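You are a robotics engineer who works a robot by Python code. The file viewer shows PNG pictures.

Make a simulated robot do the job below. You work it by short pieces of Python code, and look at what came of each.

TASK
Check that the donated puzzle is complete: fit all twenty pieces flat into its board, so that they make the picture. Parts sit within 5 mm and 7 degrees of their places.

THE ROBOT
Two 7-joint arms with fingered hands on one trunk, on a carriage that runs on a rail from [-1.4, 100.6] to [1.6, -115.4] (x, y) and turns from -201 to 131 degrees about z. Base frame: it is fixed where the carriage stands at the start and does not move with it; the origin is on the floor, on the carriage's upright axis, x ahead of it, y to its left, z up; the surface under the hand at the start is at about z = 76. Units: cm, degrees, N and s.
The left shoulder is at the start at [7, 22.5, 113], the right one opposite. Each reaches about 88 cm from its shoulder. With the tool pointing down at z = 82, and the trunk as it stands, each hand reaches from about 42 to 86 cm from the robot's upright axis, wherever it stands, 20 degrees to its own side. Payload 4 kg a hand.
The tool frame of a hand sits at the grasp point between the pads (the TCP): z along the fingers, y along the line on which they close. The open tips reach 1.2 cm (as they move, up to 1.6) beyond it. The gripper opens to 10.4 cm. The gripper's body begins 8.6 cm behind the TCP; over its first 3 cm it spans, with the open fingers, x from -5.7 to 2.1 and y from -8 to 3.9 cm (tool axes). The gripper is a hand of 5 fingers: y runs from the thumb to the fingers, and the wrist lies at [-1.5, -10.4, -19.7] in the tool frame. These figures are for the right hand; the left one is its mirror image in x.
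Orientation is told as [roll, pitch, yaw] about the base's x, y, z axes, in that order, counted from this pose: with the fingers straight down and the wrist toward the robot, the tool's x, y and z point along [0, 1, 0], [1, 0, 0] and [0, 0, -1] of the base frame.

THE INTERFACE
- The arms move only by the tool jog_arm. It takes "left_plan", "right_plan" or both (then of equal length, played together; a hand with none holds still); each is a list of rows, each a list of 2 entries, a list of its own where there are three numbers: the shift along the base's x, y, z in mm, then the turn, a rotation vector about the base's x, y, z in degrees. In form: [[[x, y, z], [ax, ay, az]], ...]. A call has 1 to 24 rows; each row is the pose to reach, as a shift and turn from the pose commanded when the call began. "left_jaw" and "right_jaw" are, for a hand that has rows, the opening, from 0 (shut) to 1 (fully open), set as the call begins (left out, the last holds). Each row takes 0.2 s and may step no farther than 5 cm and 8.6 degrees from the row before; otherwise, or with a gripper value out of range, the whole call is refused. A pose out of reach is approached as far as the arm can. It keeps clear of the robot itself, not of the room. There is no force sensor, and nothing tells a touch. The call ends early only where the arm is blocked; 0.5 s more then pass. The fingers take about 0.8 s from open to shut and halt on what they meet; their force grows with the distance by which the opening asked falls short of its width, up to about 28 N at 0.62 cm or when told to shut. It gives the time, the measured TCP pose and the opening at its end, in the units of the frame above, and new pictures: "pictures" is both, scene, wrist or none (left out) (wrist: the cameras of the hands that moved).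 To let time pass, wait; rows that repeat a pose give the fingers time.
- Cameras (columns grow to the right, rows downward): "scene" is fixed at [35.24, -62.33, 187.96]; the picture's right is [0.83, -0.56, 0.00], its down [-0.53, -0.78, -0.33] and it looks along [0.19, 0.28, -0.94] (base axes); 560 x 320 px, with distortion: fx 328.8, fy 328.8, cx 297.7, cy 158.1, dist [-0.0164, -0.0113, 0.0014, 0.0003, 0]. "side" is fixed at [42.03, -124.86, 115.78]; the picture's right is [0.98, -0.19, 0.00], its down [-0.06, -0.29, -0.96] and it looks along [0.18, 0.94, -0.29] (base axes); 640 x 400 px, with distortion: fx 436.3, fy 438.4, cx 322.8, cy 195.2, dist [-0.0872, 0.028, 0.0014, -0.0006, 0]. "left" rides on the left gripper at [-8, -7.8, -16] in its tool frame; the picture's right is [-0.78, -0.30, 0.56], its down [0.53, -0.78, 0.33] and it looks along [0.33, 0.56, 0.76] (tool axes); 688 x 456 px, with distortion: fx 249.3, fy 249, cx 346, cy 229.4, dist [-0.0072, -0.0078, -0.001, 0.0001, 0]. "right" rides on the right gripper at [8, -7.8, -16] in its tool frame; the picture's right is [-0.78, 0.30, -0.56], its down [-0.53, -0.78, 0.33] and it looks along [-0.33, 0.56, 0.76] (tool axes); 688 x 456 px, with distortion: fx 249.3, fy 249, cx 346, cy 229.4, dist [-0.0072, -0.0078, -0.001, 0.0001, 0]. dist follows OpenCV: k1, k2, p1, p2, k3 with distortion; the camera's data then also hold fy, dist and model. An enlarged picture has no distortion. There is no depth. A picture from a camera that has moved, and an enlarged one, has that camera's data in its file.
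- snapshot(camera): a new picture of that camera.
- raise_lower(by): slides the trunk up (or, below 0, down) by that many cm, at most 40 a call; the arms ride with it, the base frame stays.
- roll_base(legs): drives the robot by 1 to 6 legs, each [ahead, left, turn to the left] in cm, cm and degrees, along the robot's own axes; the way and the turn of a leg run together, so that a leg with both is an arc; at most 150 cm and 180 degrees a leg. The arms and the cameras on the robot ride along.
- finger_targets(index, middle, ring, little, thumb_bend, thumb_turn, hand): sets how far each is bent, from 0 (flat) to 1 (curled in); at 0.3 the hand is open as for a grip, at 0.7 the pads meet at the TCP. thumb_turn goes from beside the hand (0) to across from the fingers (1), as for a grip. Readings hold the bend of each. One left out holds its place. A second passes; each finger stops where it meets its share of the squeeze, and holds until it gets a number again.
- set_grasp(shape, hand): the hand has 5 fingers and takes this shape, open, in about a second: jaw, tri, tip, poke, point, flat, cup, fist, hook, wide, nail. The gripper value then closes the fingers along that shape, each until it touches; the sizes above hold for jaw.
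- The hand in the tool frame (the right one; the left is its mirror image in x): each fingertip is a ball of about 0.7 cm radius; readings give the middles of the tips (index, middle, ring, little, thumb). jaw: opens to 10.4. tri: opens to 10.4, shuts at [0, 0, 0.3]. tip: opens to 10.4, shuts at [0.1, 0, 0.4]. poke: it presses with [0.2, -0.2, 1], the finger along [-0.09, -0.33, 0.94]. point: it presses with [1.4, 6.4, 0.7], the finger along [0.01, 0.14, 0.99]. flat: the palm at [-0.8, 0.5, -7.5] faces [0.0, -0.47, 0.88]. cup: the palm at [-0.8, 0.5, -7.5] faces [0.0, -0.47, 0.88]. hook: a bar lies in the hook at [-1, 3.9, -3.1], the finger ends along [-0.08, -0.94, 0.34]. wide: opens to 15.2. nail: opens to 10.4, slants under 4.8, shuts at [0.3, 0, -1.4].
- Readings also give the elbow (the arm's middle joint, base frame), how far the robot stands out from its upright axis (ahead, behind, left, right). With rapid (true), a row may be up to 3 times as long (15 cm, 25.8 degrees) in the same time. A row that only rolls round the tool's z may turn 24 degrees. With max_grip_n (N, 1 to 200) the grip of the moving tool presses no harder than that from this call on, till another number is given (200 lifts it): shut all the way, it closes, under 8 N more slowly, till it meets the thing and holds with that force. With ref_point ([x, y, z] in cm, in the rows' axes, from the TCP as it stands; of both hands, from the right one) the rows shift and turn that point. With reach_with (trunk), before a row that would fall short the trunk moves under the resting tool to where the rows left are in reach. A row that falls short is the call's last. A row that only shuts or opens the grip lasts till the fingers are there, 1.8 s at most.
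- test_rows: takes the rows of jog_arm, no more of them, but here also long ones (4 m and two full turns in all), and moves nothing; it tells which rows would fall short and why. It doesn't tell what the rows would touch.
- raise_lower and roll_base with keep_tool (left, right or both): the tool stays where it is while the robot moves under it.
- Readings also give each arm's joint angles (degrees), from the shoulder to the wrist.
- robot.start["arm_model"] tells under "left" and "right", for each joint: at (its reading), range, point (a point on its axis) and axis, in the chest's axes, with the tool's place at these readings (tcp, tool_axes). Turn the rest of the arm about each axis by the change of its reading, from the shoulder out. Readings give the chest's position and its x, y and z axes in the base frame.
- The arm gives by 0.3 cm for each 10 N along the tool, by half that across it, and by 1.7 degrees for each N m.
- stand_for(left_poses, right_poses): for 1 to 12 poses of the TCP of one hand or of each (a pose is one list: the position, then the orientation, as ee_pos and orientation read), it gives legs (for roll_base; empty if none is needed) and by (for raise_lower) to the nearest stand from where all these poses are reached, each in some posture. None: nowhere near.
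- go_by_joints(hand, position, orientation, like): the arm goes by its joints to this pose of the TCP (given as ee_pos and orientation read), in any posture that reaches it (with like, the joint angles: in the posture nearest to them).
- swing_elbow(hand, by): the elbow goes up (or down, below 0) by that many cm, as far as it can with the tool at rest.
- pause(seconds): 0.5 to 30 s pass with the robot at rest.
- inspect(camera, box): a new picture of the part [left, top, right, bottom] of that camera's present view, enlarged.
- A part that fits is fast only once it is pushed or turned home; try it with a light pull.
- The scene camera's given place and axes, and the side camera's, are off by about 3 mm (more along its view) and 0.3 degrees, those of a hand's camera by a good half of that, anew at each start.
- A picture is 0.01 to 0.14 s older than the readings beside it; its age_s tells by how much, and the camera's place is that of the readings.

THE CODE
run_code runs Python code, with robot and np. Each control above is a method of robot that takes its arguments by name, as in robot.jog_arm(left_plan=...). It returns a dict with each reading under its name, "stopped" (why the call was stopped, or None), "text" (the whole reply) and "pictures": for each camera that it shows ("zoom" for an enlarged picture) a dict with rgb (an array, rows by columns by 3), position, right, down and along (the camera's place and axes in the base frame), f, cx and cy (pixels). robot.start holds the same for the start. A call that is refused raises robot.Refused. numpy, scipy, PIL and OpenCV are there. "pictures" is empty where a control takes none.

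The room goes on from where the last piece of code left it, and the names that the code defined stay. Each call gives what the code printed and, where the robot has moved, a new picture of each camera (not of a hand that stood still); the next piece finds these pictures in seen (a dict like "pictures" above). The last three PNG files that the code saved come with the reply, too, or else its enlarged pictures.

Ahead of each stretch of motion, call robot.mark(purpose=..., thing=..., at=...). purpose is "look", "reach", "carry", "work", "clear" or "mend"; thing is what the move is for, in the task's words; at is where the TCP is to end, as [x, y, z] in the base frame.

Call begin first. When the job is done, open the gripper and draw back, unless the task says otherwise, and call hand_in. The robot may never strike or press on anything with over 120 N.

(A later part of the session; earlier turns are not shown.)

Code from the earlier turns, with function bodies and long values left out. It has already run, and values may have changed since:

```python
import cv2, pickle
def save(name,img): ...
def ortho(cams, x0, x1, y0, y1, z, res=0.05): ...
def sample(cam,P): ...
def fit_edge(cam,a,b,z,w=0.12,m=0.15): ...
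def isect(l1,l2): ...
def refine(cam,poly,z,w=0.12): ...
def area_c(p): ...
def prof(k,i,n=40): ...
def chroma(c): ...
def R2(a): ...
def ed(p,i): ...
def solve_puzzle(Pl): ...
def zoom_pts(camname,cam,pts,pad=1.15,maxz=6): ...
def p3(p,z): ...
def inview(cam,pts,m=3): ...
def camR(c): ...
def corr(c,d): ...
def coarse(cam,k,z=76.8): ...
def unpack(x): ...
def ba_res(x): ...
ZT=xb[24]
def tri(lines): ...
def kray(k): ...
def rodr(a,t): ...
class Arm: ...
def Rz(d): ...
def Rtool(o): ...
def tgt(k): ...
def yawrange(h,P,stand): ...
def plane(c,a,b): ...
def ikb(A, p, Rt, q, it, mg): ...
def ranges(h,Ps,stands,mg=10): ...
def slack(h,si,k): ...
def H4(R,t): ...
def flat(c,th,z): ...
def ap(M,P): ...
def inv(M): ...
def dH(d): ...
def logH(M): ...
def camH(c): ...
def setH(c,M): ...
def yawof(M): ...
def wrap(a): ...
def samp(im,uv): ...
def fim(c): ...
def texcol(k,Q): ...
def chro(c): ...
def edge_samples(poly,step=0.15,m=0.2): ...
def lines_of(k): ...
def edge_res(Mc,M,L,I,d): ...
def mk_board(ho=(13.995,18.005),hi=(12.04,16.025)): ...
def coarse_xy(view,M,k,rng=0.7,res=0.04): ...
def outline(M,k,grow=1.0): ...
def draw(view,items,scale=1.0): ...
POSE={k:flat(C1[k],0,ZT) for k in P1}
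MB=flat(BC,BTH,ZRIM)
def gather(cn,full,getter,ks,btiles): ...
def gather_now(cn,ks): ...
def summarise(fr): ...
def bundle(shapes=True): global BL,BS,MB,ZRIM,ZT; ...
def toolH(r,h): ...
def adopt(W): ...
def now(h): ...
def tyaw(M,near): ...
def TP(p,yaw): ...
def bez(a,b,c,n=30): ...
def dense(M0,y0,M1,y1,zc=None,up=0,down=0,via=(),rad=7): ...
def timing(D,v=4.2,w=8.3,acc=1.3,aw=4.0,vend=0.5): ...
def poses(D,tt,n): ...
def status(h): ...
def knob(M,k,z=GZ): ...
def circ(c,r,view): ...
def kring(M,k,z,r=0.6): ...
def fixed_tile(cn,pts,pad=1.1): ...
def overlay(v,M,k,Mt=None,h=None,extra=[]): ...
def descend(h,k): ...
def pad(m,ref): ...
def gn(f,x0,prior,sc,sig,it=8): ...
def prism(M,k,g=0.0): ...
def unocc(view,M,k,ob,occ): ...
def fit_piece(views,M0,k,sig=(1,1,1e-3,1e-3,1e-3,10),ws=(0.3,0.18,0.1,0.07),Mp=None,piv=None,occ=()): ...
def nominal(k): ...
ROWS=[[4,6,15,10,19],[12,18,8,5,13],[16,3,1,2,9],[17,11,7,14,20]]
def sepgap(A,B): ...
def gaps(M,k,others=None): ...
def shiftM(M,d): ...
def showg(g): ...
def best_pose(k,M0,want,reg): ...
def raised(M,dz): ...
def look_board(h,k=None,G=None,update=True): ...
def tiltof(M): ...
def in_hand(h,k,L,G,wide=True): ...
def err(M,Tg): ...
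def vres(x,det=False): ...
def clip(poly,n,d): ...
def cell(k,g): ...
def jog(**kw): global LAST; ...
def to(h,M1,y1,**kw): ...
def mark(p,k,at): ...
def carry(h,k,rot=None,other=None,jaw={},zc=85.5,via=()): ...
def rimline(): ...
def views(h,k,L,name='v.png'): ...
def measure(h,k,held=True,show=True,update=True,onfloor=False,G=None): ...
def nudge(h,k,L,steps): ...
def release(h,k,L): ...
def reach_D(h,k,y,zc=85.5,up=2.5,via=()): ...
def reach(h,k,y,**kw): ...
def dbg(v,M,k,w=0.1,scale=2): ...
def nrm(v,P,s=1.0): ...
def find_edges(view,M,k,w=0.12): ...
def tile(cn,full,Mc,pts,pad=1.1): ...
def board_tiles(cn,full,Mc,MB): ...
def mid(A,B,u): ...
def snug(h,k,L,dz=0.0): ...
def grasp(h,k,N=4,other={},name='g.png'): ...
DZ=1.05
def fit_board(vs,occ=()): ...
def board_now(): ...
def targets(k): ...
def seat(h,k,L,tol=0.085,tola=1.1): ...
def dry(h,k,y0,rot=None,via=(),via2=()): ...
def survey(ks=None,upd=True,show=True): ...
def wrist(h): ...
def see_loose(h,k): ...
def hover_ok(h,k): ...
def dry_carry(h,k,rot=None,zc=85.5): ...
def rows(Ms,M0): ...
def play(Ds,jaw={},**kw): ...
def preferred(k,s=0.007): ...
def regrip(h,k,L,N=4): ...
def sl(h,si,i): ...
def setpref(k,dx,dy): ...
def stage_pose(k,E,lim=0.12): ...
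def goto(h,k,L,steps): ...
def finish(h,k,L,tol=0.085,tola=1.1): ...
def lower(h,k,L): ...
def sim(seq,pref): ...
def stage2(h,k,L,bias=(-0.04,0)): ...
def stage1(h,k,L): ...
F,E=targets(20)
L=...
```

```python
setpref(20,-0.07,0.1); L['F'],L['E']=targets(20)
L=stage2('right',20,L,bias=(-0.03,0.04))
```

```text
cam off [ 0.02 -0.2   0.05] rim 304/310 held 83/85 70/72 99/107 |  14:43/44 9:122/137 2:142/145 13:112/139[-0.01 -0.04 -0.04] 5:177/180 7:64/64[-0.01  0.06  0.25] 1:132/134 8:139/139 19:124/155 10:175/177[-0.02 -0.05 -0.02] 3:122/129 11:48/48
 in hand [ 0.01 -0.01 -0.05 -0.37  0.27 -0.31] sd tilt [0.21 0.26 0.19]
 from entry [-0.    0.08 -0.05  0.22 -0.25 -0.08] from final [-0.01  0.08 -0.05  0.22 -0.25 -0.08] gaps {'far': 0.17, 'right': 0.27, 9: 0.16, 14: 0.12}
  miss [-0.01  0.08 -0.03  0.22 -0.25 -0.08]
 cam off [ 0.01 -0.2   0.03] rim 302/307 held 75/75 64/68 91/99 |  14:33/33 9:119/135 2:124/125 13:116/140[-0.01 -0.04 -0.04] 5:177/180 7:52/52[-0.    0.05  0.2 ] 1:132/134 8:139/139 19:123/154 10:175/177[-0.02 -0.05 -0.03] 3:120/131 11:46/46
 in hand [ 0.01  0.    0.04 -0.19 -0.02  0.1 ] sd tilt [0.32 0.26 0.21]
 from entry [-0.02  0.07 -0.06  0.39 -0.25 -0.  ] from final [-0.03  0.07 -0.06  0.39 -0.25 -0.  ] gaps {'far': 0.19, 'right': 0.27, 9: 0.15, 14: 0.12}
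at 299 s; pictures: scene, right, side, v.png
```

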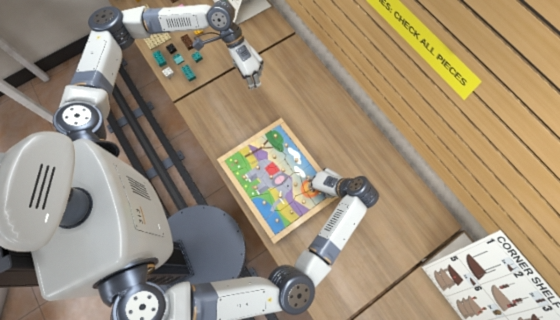

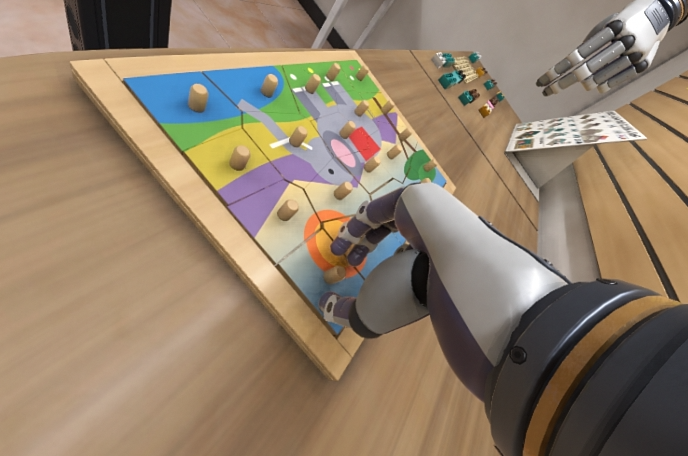

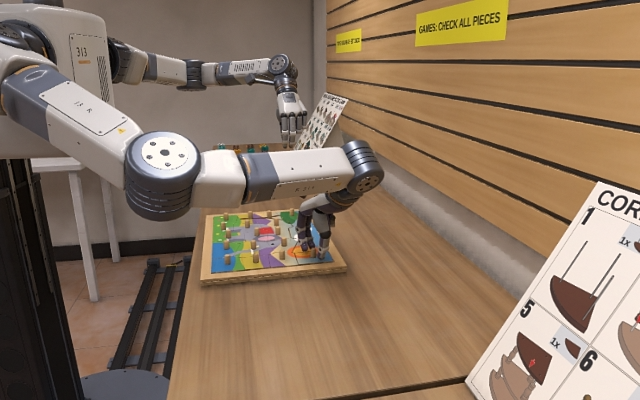

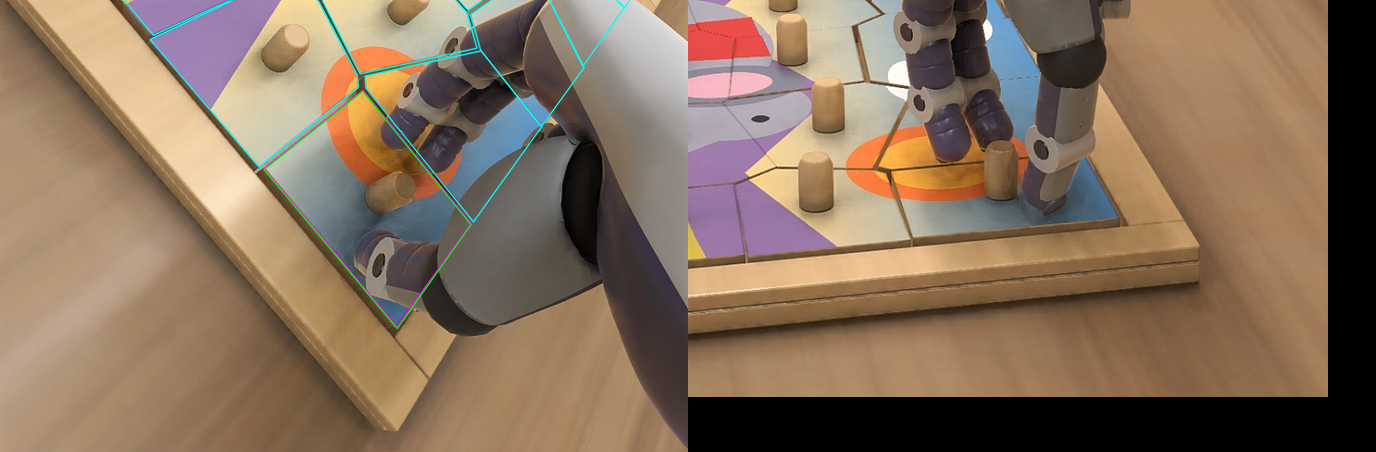

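```python
mark('clear',20,[56,-64,97])
play({'right':to('right',TP([56,-64,97],50),50,zc=90,up=2.8)}); status('right'); board_now()
worst=[]
for r_ in ROWS[::-1]:
    for j in r_:
        vs=[fixed_tile(c,outline(POSE[j],j,1.3)) for c in('scene','side')]
        M,i=fit_piece(vs,POSE[j],j,sig=(0.1,0.1,0.1,1,1,1.5),ws=(0.13,0.1,0.08)); e=err(M,nominal(j)); worst.append(e)
        print(j,'off %.1f mm'%(10*np.linalg.norm(e[:2])),'turn %.1f'%e[5],'dz %.1f mm'%(10*e[2]),'tilt',e[3:5].round(1),i['inl'],i['n'],'tracked %.1f mm'%(10*np.linalg.norm(err(POSE[j],nominal(j))[:2])))
cs=[ap(MB,[a,b,0]) for a in(-9,0,9) for b in(-13,0,13)]
tl=[fixed_tile('scene',c+np.array([[-7,-7,0],[7,7,0],[7,-7,0],[-7,7,0]]),1.0) for c in cs]
save('final.png',ortho(tl,31,63,-52,-11,ZT+DZ,0.035))
s=fixed_tile('side',ap(MB,p3(np.array([[14,18],[14,-18],[-14,18],[-14,-18]]),0)),1.05); save('final_side.png',cv2.resize(s['rgb'],None,fx=2,fy=2,interpolation=cv2.INTER_CUBIC))
```

```text
right [56.09, -63.98, 97.01] [0.3, -0.2, 50.0] w 2.75 q [58.9, 52.8, -42.7, 85.1, 90.3, -78.2, -34.5] elb [20.7, -78.73, 107.23] chest [0.32, -27.19, 116.99] t 302.3
board shift [ 0.011 -0.    -0.031] 789
17 off 1.9 mm turn -0.1 dz -0.4 mm tilt [-0.2  0.1] 273 285 tracked 1.5 mm
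11 off 1.3 mm turn 0.3 dz -0.8 mm tilt [0.6 0.7] 231 244 tracked 1.4 mm
7 off 2.3 mm turn -0.3 dz -0.4 mm tilt [ 0.1 -0.5] 246 293 tracked 1.2 mm
14 off 2.3 mm turn -0.2 dz -0.4 mm tilt [-0.1  0. ] 317 324 tracked 2.2 mm
20 off 1.8 mm turn -0.2 dz -0.6 mm tilt [0.2 0.1] 299 303 tracked 2.0 mm
16 off 1.1 mm turn -0.1 dz -0.6 mm tilt [0.3 1.2] 194 258 tracked 1.4 mm
3 off 2.4 mm turn -0.5 dz -1.0 mm tilt [-1.6 -0.1] 180 236 tracked 2.2 mm
1 off 2.7 mm turn -0.2 dz -1.0 mm tilt [-1.5  0.6] 214 218 tracked 2.7 mm
2 off 2.1 mm turn 0.0 dz -0.5 mm tilt [ 0.1 -0.1] 258 300 tracked 1.8 mm
9 off 1.8 mm turn 0.7 dz -0.4 mm tilt [0.1 0.2] 247 260 tracked 1.8 mm
12 off 1.6 mm turn -0.0 dz -0.5 mm tilt [-0.2 -0.1] 211 277 tracked 1.2 mm
18 off 2.0 mm turn -0.2 dz -0.3 mm tilt [ 0.4 -0.2] 200 266 tracked 1.7 mm
8 off 2.4 mm turn -0.1 dz -0.5 mm tilt [-0.3 -0.1] 174 277 tracked 1.8 mm
5 off 1.7 mm turn -0.0 dz -0.2 mm tilt [0.4 0.1] 293 345 tracked 1.9 mm
13 off 2.4 mm turn 0.2 dz 0.7 mm tilt [-0.8  0.1] 198 239 tracked 1.9 mm
4 off 1.5 mm turn 0.0 dz -0.5 mm tilt [-0.1  0.2] 228 282 tracked 0.7 mm
6 off 1.5 mm turn -0.0 dz -0.2 mm tilt [-0.1 -1. ] 265 280 tracked 1.4 mm
15 off 2.3 mm turn -0.1 dz -0.3 mm tilt [ 0.4 -0.1] 253 284 tracked 1.6 mm
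10 off 1.7 mm turn 0.1 dz -0.1 mm tilt [ 0.5 -0. ] 296 330 tracked 1.6 mm
19 off 1.3 mm turn 0.0 dz -0.6 mm tilt [ 0.4 -0.1] 229 298 tracked 0.6 mm
at 302 s; pictures: scene, right, side, final.png, final_side.png
```

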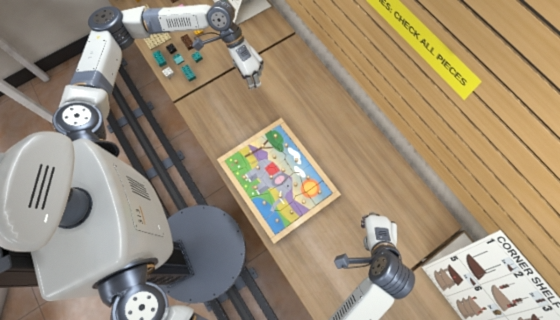

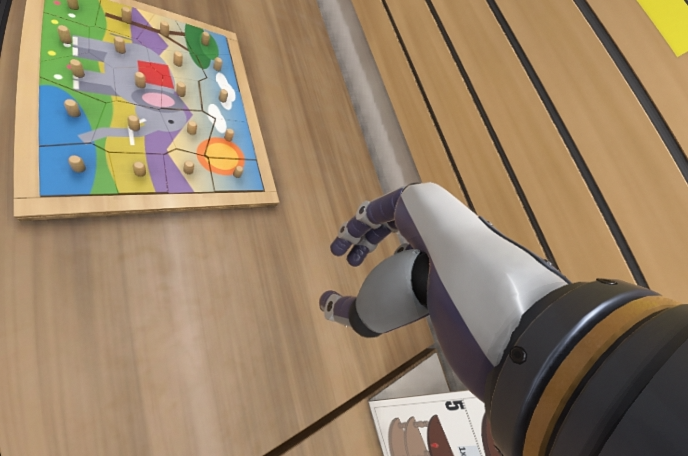

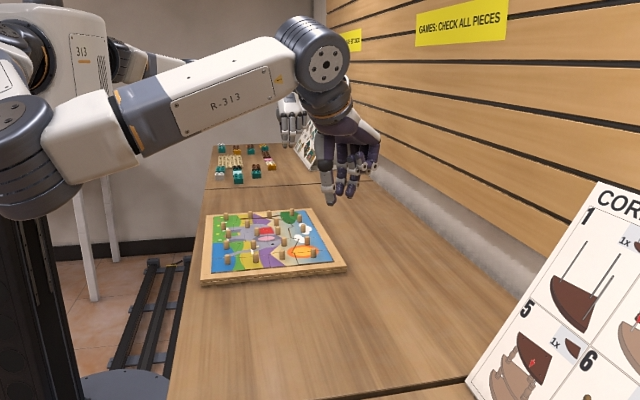

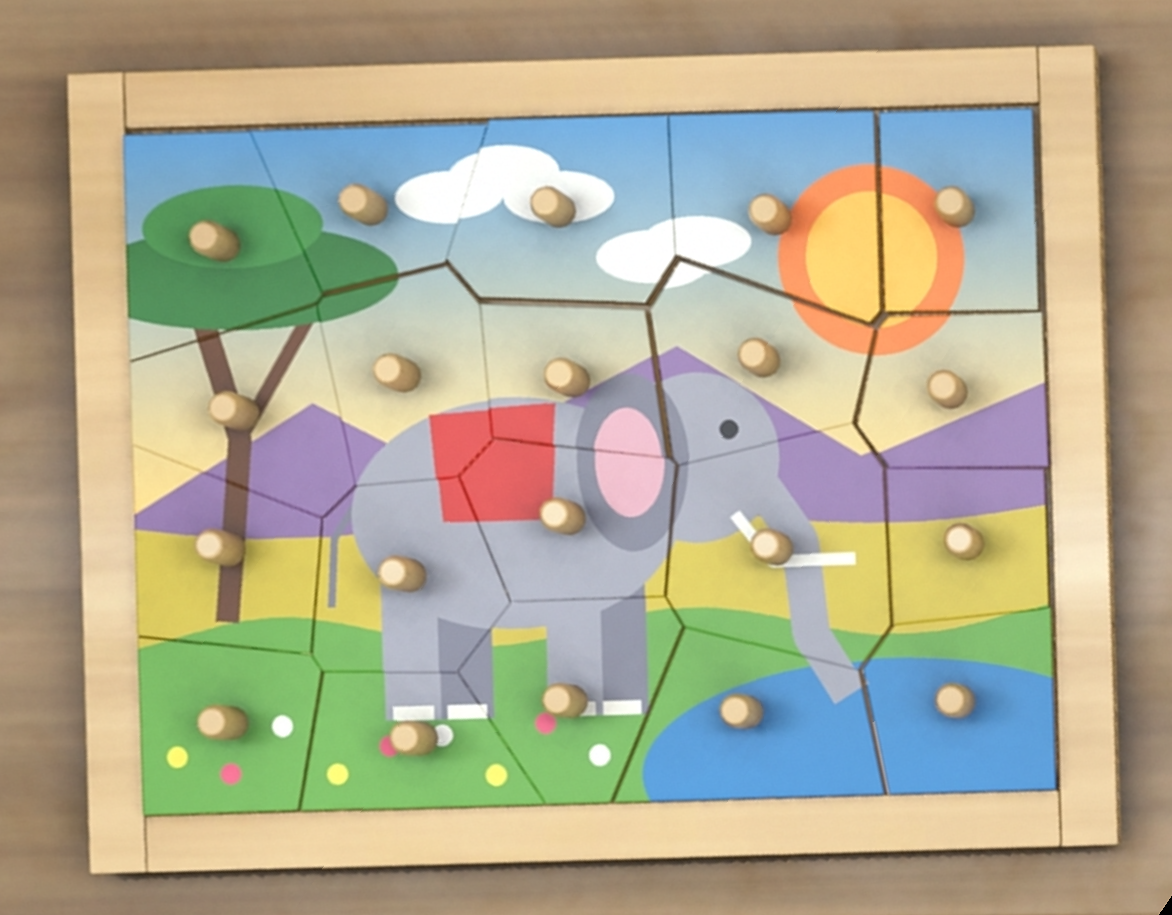

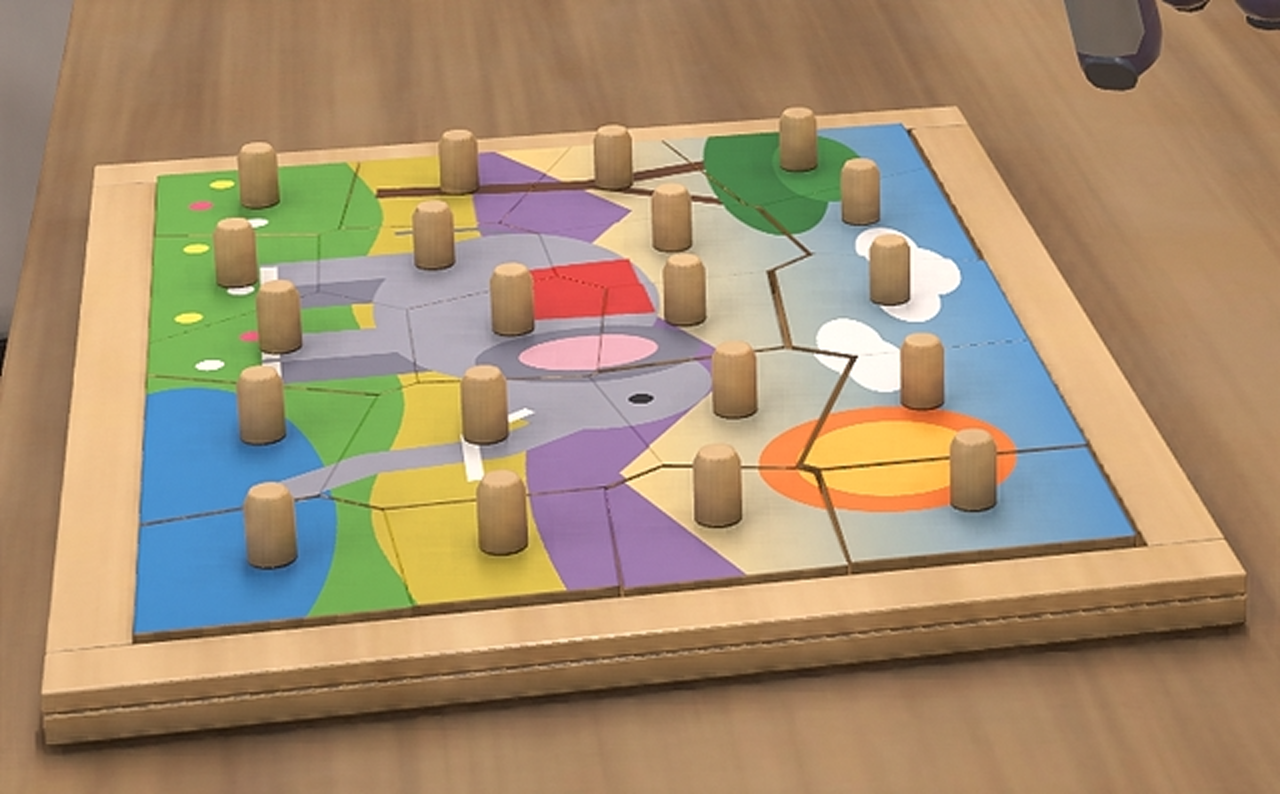

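Request:
hand_in()

```text
Handed in.
```

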